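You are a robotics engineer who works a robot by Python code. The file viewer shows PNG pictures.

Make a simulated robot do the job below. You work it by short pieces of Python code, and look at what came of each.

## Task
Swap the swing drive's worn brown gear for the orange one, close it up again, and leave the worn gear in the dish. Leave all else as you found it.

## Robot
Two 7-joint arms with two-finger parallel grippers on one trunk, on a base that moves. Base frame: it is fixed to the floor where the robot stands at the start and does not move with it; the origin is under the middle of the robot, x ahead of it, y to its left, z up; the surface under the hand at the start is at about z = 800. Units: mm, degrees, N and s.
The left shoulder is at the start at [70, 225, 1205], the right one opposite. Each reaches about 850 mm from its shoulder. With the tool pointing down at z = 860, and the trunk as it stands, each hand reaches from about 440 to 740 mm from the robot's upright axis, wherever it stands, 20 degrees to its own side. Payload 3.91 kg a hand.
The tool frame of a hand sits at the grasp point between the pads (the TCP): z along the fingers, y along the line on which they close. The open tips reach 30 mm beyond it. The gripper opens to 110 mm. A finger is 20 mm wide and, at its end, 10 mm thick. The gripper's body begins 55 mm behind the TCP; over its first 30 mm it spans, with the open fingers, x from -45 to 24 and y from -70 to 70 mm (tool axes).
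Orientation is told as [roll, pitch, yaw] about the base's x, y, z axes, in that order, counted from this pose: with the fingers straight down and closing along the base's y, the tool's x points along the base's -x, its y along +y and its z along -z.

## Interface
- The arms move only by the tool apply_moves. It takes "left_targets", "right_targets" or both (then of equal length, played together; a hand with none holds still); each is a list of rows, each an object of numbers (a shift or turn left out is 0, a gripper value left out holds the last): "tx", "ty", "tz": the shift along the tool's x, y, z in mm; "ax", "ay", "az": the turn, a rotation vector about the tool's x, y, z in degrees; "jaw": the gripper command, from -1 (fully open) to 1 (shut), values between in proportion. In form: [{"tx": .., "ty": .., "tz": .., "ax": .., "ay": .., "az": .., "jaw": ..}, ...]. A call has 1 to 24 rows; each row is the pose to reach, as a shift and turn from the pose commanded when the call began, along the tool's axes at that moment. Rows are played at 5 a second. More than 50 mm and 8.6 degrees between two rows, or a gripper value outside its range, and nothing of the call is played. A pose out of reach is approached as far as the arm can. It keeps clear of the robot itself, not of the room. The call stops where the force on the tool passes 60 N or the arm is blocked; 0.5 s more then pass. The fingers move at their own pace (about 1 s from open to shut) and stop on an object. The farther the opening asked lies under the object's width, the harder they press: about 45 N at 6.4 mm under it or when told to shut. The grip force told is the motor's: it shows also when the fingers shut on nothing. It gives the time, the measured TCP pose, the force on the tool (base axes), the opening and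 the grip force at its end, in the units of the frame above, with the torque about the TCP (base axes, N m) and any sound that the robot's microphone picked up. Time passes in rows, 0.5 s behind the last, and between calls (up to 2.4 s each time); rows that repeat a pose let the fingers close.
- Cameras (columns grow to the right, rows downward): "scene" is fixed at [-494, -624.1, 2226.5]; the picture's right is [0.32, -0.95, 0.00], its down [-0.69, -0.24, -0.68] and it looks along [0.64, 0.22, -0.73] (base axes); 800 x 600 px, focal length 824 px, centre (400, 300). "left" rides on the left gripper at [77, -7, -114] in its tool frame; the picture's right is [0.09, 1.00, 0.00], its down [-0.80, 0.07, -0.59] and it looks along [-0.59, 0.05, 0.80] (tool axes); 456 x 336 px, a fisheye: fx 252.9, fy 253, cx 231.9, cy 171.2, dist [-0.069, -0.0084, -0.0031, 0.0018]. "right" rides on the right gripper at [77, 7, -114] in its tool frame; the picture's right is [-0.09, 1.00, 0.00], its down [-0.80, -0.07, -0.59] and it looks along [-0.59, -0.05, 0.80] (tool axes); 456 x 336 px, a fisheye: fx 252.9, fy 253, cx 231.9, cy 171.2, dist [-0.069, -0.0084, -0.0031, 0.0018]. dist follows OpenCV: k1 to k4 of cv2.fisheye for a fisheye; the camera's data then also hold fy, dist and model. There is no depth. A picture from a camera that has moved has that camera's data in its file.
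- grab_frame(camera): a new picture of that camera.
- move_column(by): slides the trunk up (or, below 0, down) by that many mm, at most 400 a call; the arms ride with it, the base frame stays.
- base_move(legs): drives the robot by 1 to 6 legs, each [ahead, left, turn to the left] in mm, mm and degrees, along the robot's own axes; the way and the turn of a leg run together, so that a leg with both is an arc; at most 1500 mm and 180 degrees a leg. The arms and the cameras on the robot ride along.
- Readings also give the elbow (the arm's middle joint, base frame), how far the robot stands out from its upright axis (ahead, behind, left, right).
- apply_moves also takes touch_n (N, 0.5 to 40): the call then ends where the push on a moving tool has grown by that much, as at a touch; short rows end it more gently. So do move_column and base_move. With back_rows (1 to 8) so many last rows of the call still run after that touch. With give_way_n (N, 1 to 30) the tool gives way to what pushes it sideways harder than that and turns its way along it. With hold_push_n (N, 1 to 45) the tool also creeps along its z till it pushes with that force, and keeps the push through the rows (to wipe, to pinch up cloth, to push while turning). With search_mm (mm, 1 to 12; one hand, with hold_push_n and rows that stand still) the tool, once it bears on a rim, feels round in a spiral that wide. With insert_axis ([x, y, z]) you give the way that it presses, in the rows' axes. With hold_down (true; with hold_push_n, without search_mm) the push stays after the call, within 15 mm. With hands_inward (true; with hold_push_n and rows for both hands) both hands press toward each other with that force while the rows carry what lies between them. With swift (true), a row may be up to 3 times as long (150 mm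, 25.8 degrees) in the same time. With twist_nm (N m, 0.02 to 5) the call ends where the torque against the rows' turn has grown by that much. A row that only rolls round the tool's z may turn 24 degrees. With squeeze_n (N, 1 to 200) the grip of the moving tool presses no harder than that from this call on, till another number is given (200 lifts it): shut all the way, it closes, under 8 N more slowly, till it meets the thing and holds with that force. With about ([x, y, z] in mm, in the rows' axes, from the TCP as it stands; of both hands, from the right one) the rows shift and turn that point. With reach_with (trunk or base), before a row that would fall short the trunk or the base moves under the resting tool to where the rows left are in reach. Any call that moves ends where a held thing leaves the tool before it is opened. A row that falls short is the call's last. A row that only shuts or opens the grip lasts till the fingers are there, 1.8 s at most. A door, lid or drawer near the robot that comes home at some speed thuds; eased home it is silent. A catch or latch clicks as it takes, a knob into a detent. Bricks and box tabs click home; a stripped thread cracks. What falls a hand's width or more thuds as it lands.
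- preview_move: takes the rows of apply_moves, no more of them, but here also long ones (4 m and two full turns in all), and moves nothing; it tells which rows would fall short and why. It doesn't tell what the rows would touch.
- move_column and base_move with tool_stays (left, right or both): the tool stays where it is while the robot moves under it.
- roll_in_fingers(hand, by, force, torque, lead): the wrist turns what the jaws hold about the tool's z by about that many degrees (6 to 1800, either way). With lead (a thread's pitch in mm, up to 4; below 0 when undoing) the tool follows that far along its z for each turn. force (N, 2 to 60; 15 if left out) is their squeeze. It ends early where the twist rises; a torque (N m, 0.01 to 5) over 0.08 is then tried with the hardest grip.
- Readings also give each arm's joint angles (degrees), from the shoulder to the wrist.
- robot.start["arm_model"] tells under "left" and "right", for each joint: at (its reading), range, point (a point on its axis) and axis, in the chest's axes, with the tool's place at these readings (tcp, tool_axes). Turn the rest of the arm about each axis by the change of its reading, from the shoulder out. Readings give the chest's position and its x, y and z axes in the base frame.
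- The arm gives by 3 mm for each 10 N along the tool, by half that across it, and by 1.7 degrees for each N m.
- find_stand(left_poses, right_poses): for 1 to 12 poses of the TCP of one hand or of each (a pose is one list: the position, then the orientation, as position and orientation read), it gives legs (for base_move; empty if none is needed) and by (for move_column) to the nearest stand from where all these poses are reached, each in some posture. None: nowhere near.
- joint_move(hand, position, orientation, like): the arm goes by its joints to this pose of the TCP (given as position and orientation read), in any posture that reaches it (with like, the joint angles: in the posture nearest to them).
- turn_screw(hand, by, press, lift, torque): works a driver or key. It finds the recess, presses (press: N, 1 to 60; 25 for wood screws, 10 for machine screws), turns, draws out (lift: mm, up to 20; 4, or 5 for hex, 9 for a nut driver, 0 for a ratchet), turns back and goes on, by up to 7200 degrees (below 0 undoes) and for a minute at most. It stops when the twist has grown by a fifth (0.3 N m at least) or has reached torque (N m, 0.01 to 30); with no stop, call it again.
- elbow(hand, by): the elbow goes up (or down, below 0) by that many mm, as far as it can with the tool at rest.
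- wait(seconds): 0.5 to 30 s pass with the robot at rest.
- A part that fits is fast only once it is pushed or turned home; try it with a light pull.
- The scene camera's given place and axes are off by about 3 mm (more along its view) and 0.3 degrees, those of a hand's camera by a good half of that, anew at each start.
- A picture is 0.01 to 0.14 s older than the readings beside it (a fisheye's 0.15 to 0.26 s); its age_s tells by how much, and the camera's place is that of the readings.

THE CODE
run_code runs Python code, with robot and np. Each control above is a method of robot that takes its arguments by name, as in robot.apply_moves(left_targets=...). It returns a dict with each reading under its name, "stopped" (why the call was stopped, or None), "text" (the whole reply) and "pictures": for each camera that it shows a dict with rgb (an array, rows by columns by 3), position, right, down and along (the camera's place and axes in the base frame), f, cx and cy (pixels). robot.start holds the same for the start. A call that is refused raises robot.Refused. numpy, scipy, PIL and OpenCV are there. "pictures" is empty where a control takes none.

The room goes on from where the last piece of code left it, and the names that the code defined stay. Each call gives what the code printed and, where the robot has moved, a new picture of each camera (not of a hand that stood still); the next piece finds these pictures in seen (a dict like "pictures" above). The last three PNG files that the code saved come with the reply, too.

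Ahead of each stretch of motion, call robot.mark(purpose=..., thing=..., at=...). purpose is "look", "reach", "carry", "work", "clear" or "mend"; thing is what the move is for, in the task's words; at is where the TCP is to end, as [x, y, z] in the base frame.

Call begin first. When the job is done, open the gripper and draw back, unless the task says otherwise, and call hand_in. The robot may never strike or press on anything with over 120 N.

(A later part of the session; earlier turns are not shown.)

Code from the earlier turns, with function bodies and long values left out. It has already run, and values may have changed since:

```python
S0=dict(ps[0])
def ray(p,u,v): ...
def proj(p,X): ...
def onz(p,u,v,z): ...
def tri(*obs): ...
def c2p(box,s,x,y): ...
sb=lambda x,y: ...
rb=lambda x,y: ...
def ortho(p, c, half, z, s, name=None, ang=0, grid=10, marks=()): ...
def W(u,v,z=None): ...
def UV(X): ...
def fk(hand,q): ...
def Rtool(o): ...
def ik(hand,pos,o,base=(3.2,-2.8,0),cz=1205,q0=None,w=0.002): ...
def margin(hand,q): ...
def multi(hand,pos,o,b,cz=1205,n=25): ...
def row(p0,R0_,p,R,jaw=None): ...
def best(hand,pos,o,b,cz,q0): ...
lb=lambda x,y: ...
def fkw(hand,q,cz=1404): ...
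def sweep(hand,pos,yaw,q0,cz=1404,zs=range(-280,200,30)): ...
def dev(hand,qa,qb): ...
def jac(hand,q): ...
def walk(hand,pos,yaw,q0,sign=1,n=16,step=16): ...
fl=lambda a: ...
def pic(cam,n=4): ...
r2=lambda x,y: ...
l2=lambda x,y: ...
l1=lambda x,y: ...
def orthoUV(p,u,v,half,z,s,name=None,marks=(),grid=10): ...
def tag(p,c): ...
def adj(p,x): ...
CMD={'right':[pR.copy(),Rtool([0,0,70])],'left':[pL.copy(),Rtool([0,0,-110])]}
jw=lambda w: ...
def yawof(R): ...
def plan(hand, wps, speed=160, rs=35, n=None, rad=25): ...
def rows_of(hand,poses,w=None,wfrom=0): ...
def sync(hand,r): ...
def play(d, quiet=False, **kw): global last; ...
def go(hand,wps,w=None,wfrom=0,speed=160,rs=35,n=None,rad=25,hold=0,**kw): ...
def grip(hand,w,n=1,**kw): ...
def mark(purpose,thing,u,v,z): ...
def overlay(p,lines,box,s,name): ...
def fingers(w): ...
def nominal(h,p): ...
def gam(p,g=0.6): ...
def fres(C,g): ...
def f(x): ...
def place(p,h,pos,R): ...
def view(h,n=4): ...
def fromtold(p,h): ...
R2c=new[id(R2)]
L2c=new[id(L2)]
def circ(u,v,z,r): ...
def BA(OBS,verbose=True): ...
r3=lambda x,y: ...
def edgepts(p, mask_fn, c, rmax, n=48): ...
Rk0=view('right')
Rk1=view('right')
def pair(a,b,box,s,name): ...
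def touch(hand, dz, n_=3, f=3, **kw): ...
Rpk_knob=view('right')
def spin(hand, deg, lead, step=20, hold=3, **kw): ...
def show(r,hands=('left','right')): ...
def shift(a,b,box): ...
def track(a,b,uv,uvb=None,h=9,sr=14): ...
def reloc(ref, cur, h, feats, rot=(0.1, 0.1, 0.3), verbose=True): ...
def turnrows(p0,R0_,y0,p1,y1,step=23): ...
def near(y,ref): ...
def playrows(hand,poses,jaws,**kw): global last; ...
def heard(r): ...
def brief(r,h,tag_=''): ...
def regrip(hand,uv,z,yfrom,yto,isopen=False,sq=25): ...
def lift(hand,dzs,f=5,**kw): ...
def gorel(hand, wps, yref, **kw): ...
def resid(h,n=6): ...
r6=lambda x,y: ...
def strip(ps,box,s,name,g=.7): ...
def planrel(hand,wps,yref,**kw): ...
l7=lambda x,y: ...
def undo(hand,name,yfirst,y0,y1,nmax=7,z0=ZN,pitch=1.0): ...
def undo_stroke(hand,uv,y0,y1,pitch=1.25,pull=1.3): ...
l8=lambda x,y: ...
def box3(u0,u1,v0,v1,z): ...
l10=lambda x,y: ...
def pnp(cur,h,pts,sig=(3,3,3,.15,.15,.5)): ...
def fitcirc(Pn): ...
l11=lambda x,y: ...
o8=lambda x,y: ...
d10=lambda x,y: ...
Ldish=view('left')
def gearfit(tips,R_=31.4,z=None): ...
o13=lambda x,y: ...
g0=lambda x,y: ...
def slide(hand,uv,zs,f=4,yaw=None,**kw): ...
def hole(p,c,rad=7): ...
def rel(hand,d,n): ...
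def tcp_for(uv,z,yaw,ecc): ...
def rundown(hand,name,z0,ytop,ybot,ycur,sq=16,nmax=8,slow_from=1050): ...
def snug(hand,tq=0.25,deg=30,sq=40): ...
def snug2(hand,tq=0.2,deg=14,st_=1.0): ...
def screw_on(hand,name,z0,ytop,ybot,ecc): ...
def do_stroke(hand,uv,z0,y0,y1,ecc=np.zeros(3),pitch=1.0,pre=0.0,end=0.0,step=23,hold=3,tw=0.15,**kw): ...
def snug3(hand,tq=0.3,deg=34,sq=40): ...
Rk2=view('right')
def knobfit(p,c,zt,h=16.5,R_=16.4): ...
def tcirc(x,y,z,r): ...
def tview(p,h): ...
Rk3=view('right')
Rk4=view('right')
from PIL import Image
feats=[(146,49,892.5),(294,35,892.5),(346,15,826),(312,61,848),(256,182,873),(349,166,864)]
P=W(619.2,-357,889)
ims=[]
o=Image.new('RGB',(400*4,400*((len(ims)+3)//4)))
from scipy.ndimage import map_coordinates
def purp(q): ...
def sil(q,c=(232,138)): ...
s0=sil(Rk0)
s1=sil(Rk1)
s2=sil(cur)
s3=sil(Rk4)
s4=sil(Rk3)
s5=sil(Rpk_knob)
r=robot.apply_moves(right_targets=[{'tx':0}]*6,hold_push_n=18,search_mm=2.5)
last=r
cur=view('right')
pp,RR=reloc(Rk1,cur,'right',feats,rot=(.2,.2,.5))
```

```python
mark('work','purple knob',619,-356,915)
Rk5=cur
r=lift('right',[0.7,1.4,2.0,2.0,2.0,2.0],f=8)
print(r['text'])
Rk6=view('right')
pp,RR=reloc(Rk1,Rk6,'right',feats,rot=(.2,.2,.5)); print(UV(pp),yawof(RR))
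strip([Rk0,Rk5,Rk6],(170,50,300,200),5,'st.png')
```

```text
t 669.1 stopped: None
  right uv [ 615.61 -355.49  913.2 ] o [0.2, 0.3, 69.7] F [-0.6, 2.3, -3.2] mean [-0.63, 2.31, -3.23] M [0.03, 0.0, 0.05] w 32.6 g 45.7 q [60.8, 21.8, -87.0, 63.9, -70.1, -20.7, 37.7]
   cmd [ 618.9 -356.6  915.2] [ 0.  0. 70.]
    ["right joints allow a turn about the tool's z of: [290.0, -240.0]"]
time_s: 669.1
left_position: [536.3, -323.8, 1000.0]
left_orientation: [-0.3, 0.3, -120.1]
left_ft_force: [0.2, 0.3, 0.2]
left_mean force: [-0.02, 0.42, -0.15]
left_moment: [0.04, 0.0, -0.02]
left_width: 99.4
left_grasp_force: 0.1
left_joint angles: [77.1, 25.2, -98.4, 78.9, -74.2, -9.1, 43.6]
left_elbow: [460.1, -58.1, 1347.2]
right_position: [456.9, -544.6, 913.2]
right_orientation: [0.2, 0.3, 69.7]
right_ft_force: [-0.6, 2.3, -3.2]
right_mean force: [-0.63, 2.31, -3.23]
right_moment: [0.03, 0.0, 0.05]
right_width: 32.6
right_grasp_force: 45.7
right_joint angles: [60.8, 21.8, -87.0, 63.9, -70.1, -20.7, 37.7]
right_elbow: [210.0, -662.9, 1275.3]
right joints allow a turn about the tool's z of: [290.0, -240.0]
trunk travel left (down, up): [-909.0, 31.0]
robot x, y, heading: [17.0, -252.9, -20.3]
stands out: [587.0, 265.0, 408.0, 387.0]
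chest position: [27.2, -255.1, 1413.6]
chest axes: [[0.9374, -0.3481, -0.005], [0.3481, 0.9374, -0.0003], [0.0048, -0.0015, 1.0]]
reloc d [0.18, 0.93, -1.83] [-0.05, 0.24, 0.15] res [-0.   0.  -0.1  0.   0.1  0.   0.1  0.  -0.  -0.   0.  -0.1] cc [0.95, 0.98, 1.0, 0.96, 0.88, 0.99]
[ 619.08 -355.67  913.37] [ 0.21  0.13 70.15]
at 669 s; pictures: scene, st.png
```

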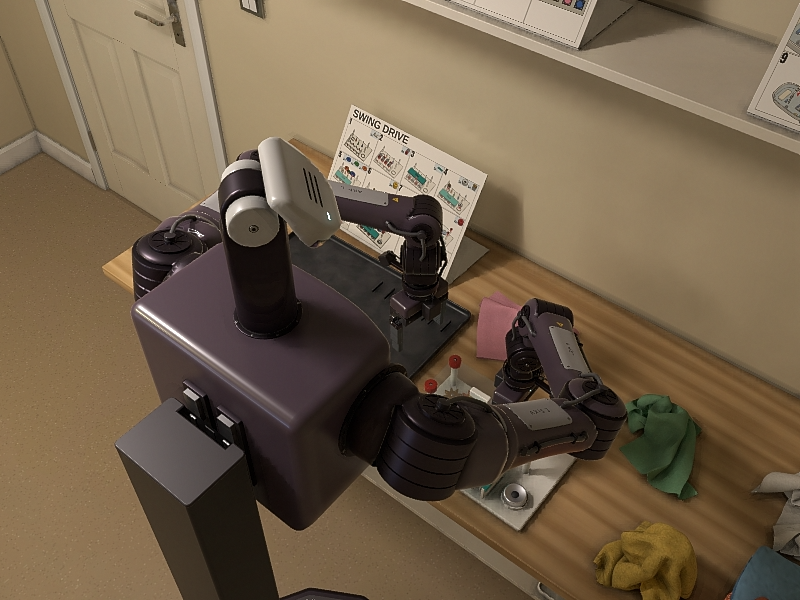

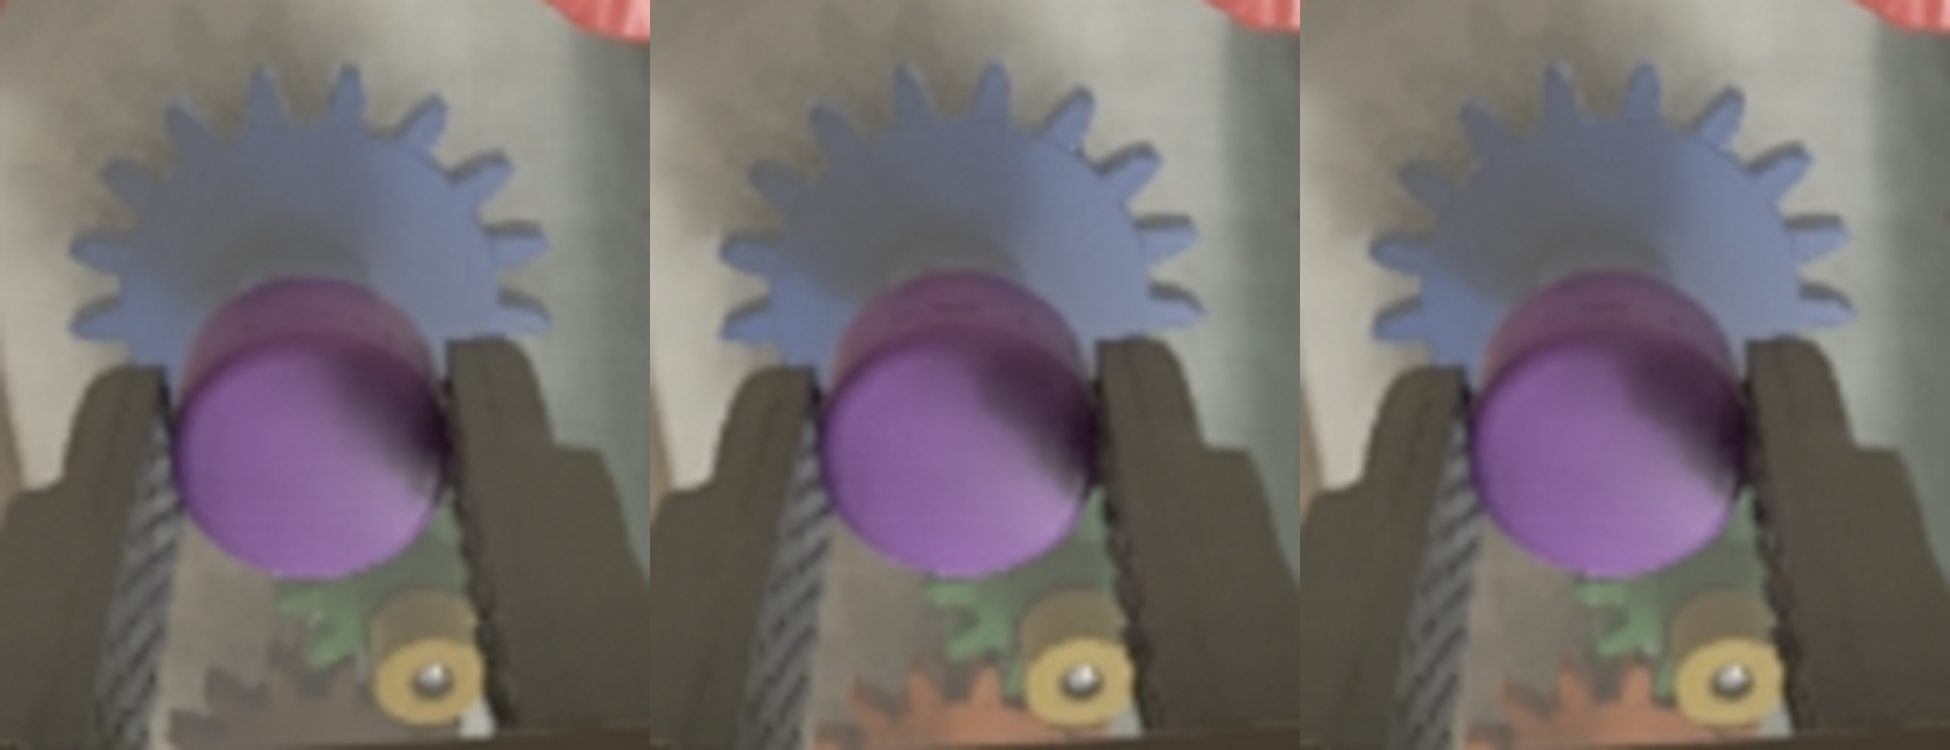

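```python
mark('clear','purple knob',600,-385,1020)
r=grip('right',60,quiet=True)
print(r['right_width'],r['right_ft_force'],r['stopped'])
if r['right_width']>45:
    r=go('right',[(619,-356.5,955),(600,-385,1020)],w=100,wfrom=.4)
Rend=view('right',6); Lend=view('left',6)
def side(a,b,name,s=2):
    x=np.hstack([a['rgb'],b['rgb']]); Image.fromarray(np.clip(x,0,255).astype(np.uint8)).resize((x.shape[1]*s,x.shape[0]*s),Image.LANCZOS).save(name)
side(R2c,Rend,'r.png'); side(L2c,Lend,'l.png')
```

```text
59.8 [0.1, 0.5, 0.1] None
t 672.1 stopped: None
  right uv [ 597.95 -385.33 1018.5 ] o [0.2, 0.4, 69.7] F [0.7, 1.5, -0.3] mean None M [-0.01, 0.0, -0.01] w 99.9 g 0.0 q [76.5, 33.5, -94.7, 86.8, -77.5, -10.8, 52.5]
   cmd [ 600. -385. 1020.] [ 0.  0. 70.]
    ["right joints allow a turn about the tool's z of: [120.0, -240.0]"]
at 672 s; pictures: scene, right, r.png, l.png
```

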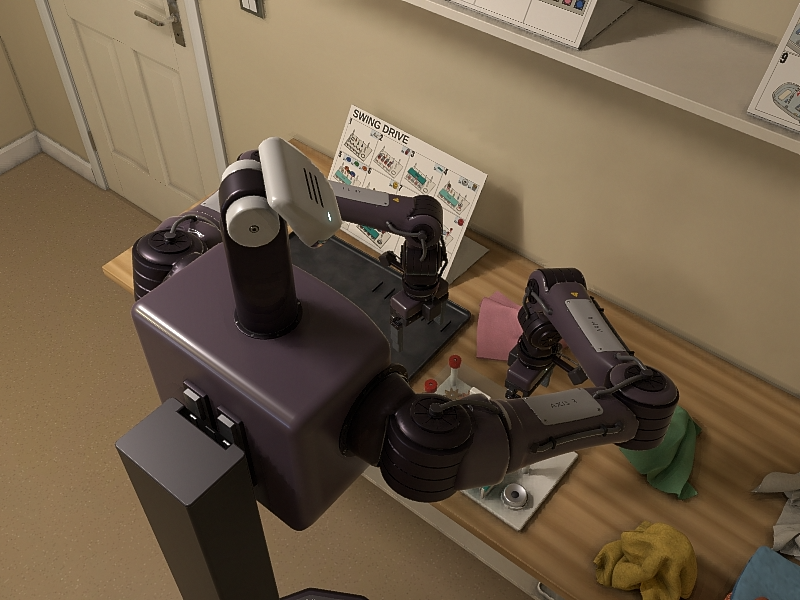

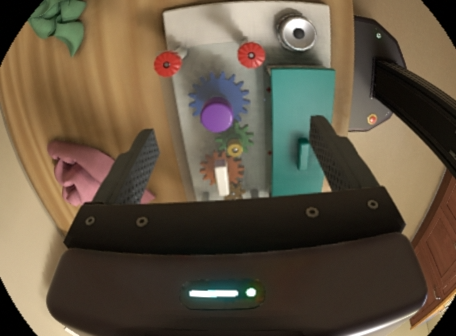

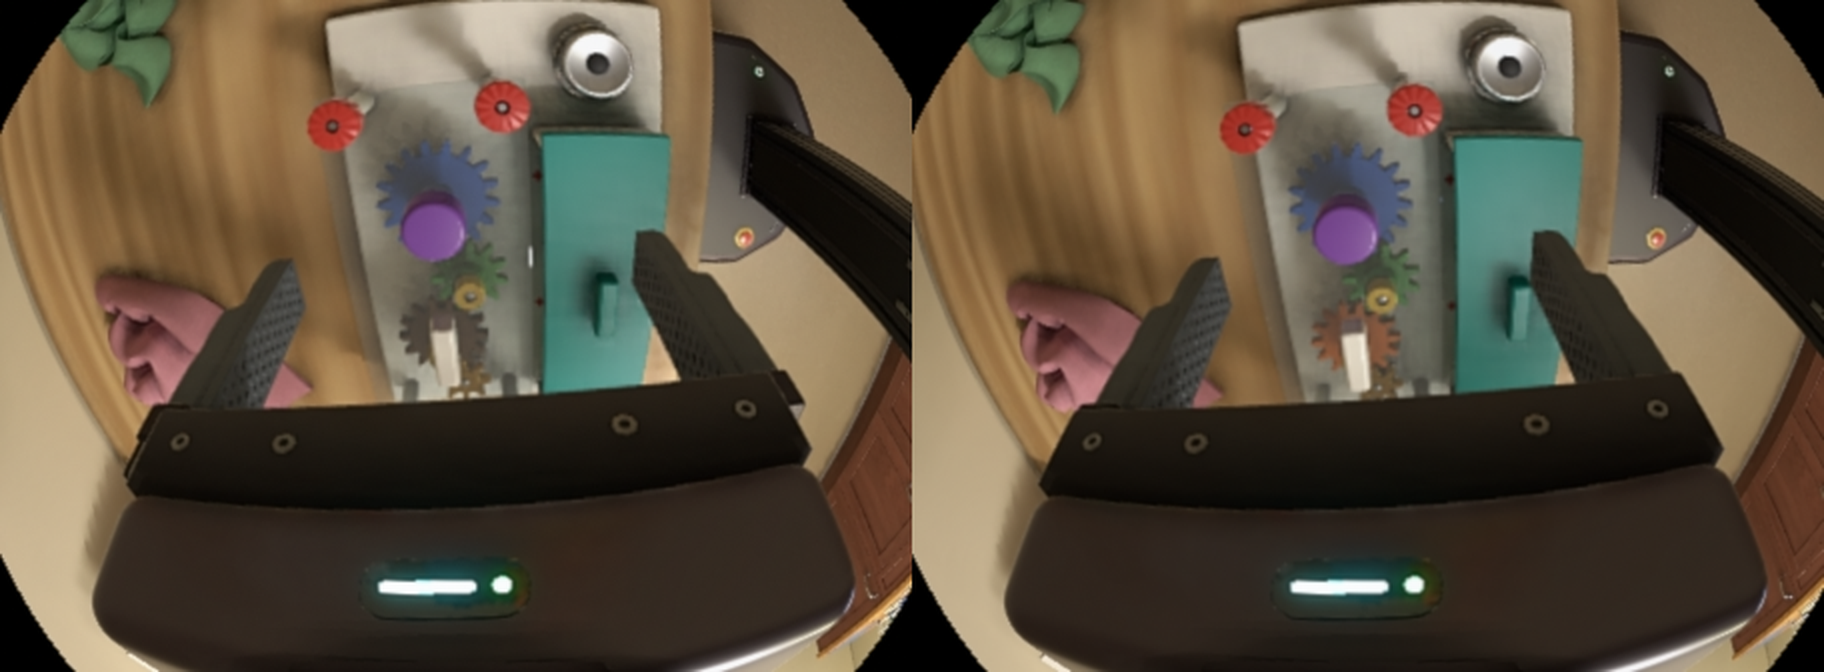

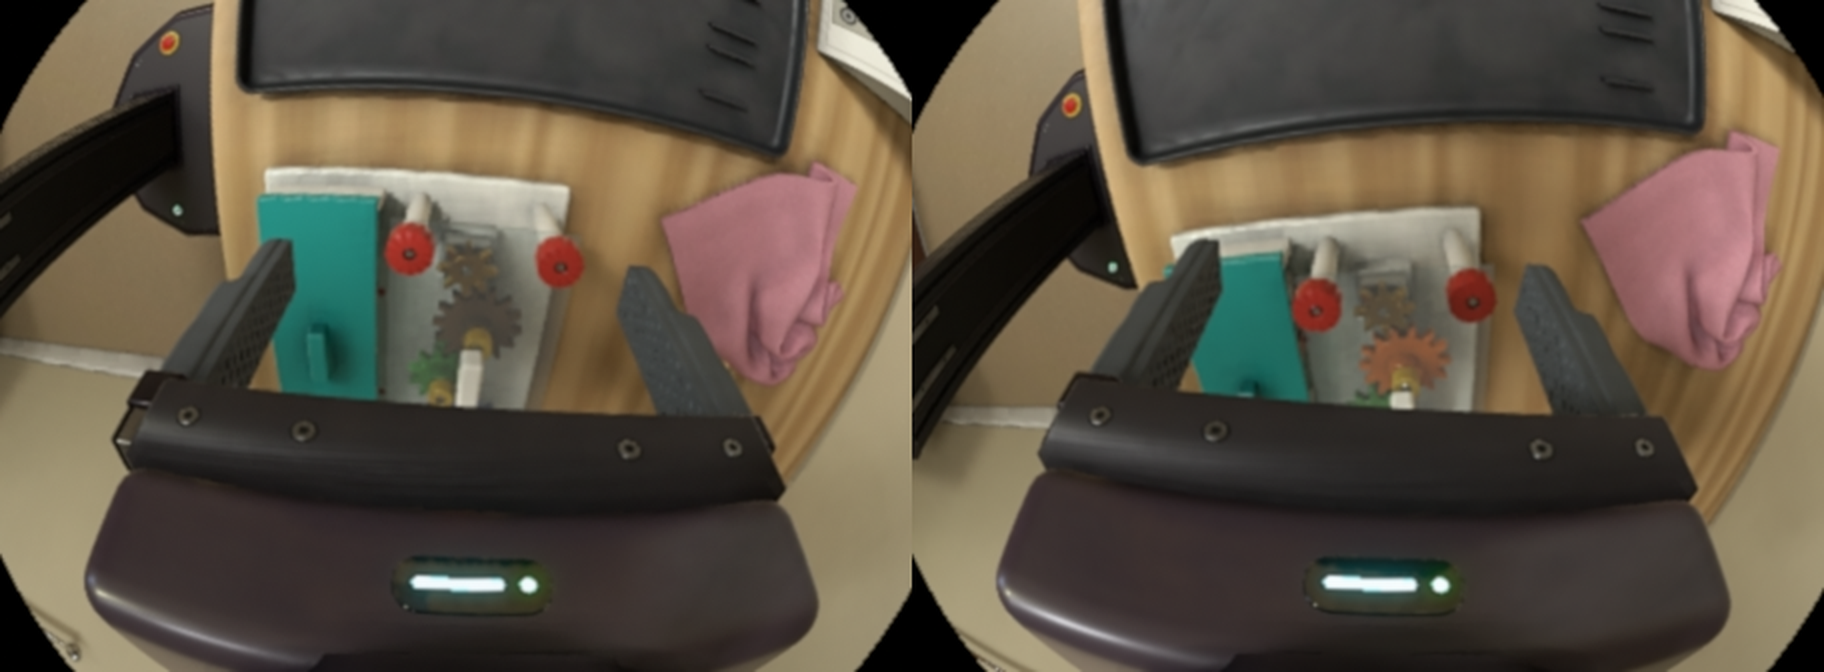

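```python
Send=pic('scene',4)
side(S0,Send,'s.png',1)
pair(R2c,Rend,(145,30,295,205),6,'r.png')
side(Ldish,Lend,'l.png')
```

```text
at 672 s; pictures: s.png, r.png, l.png
```

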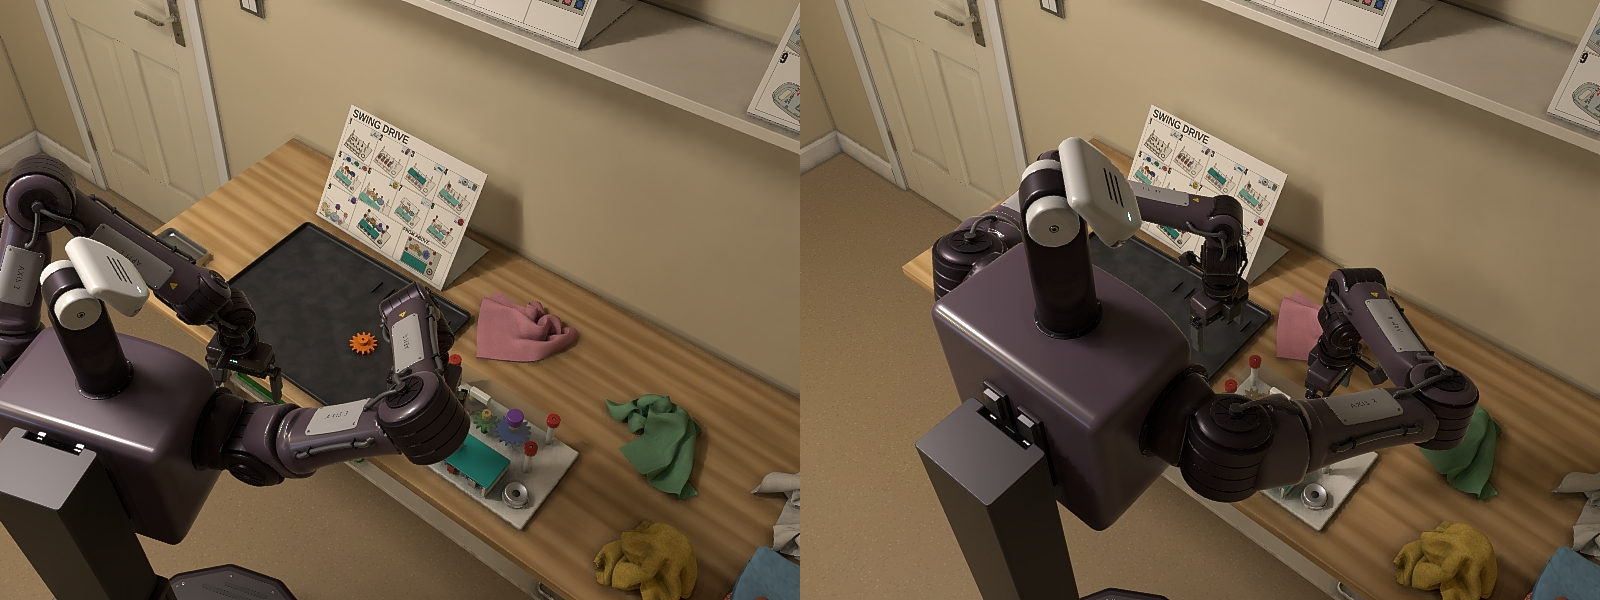

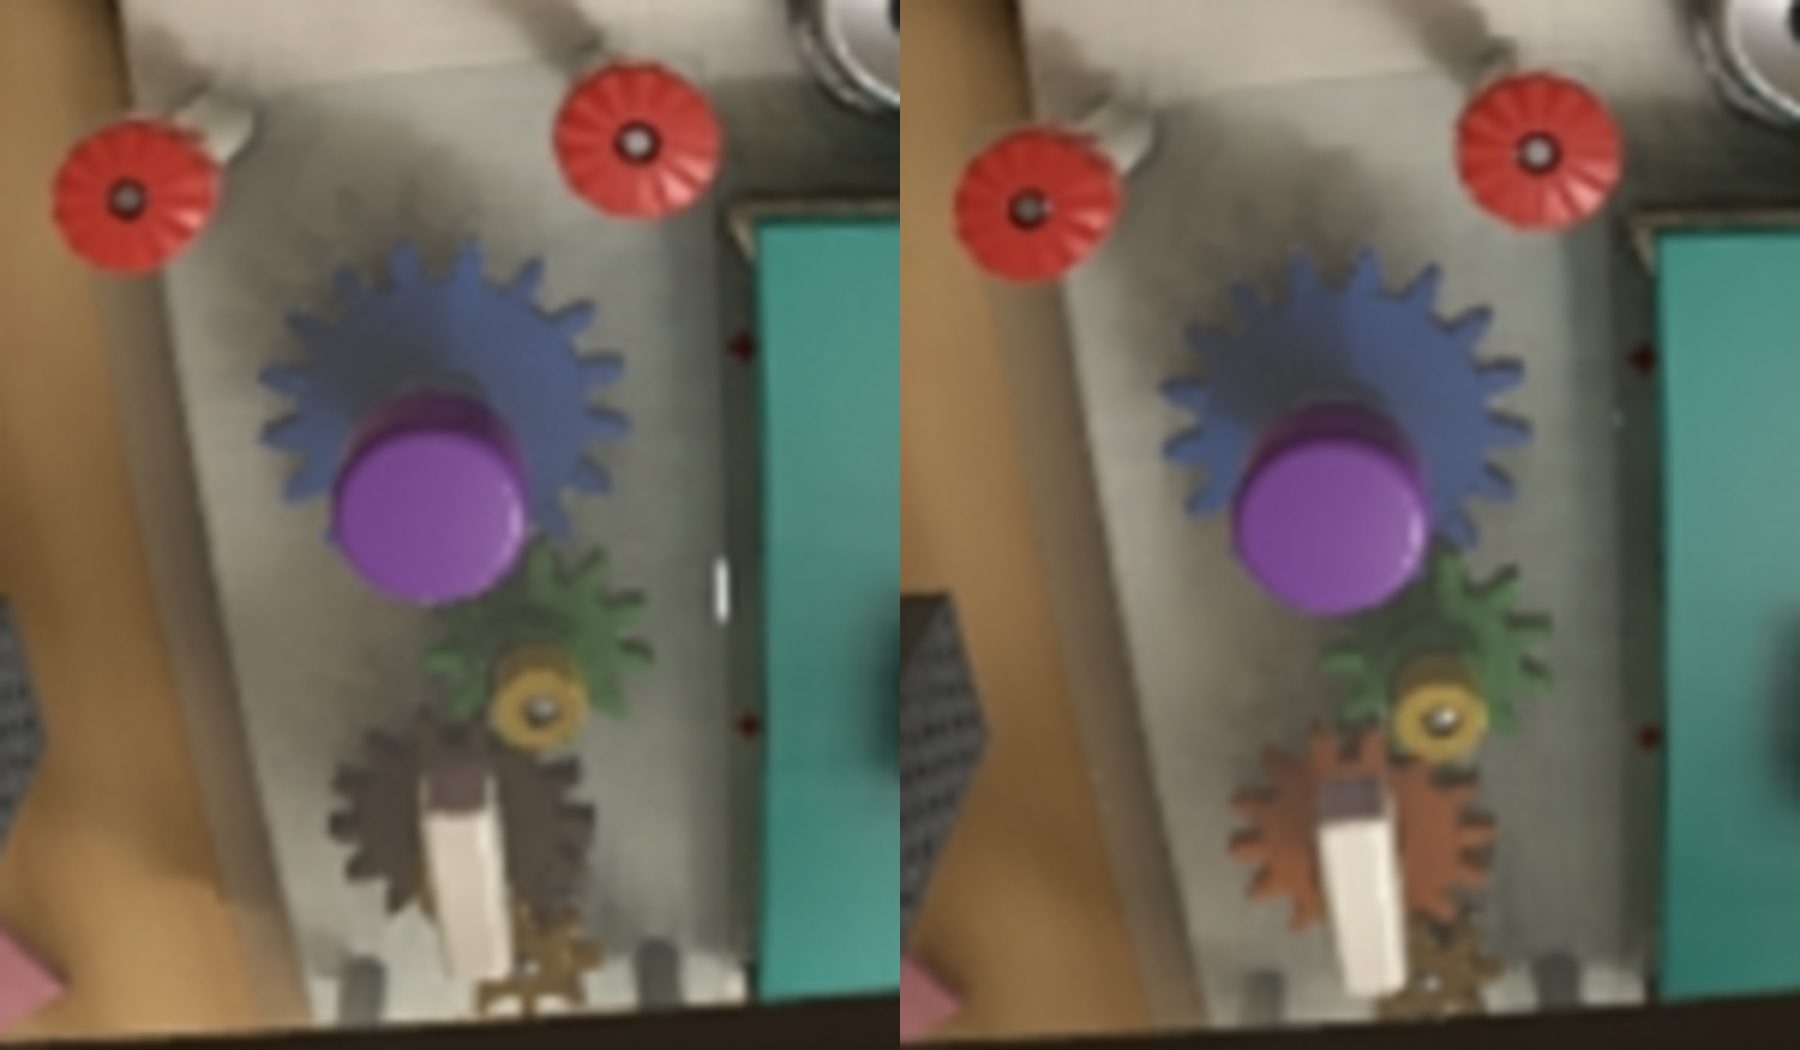

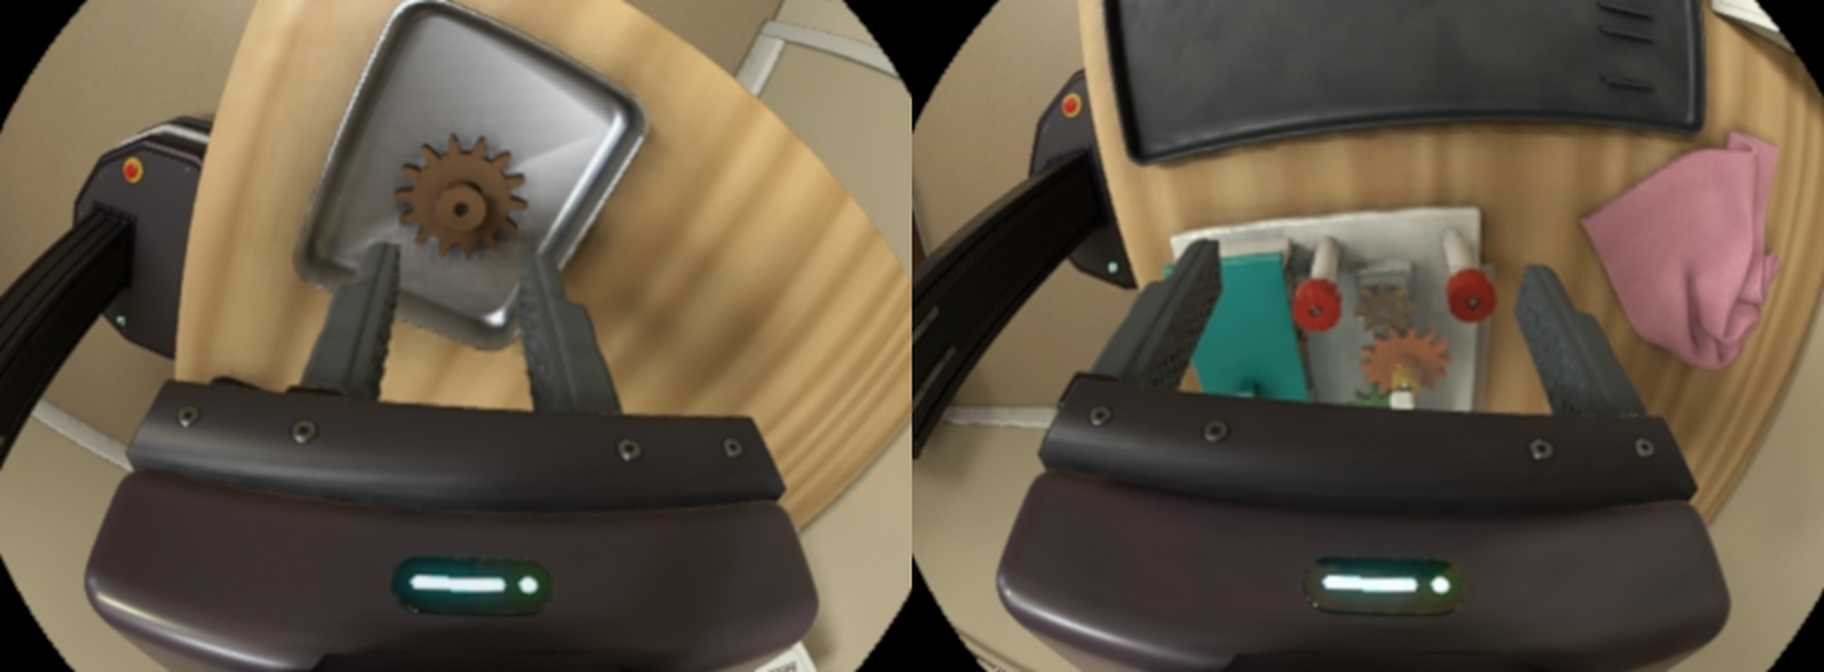

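Request:
hand_in()

```text
Handed in.
```

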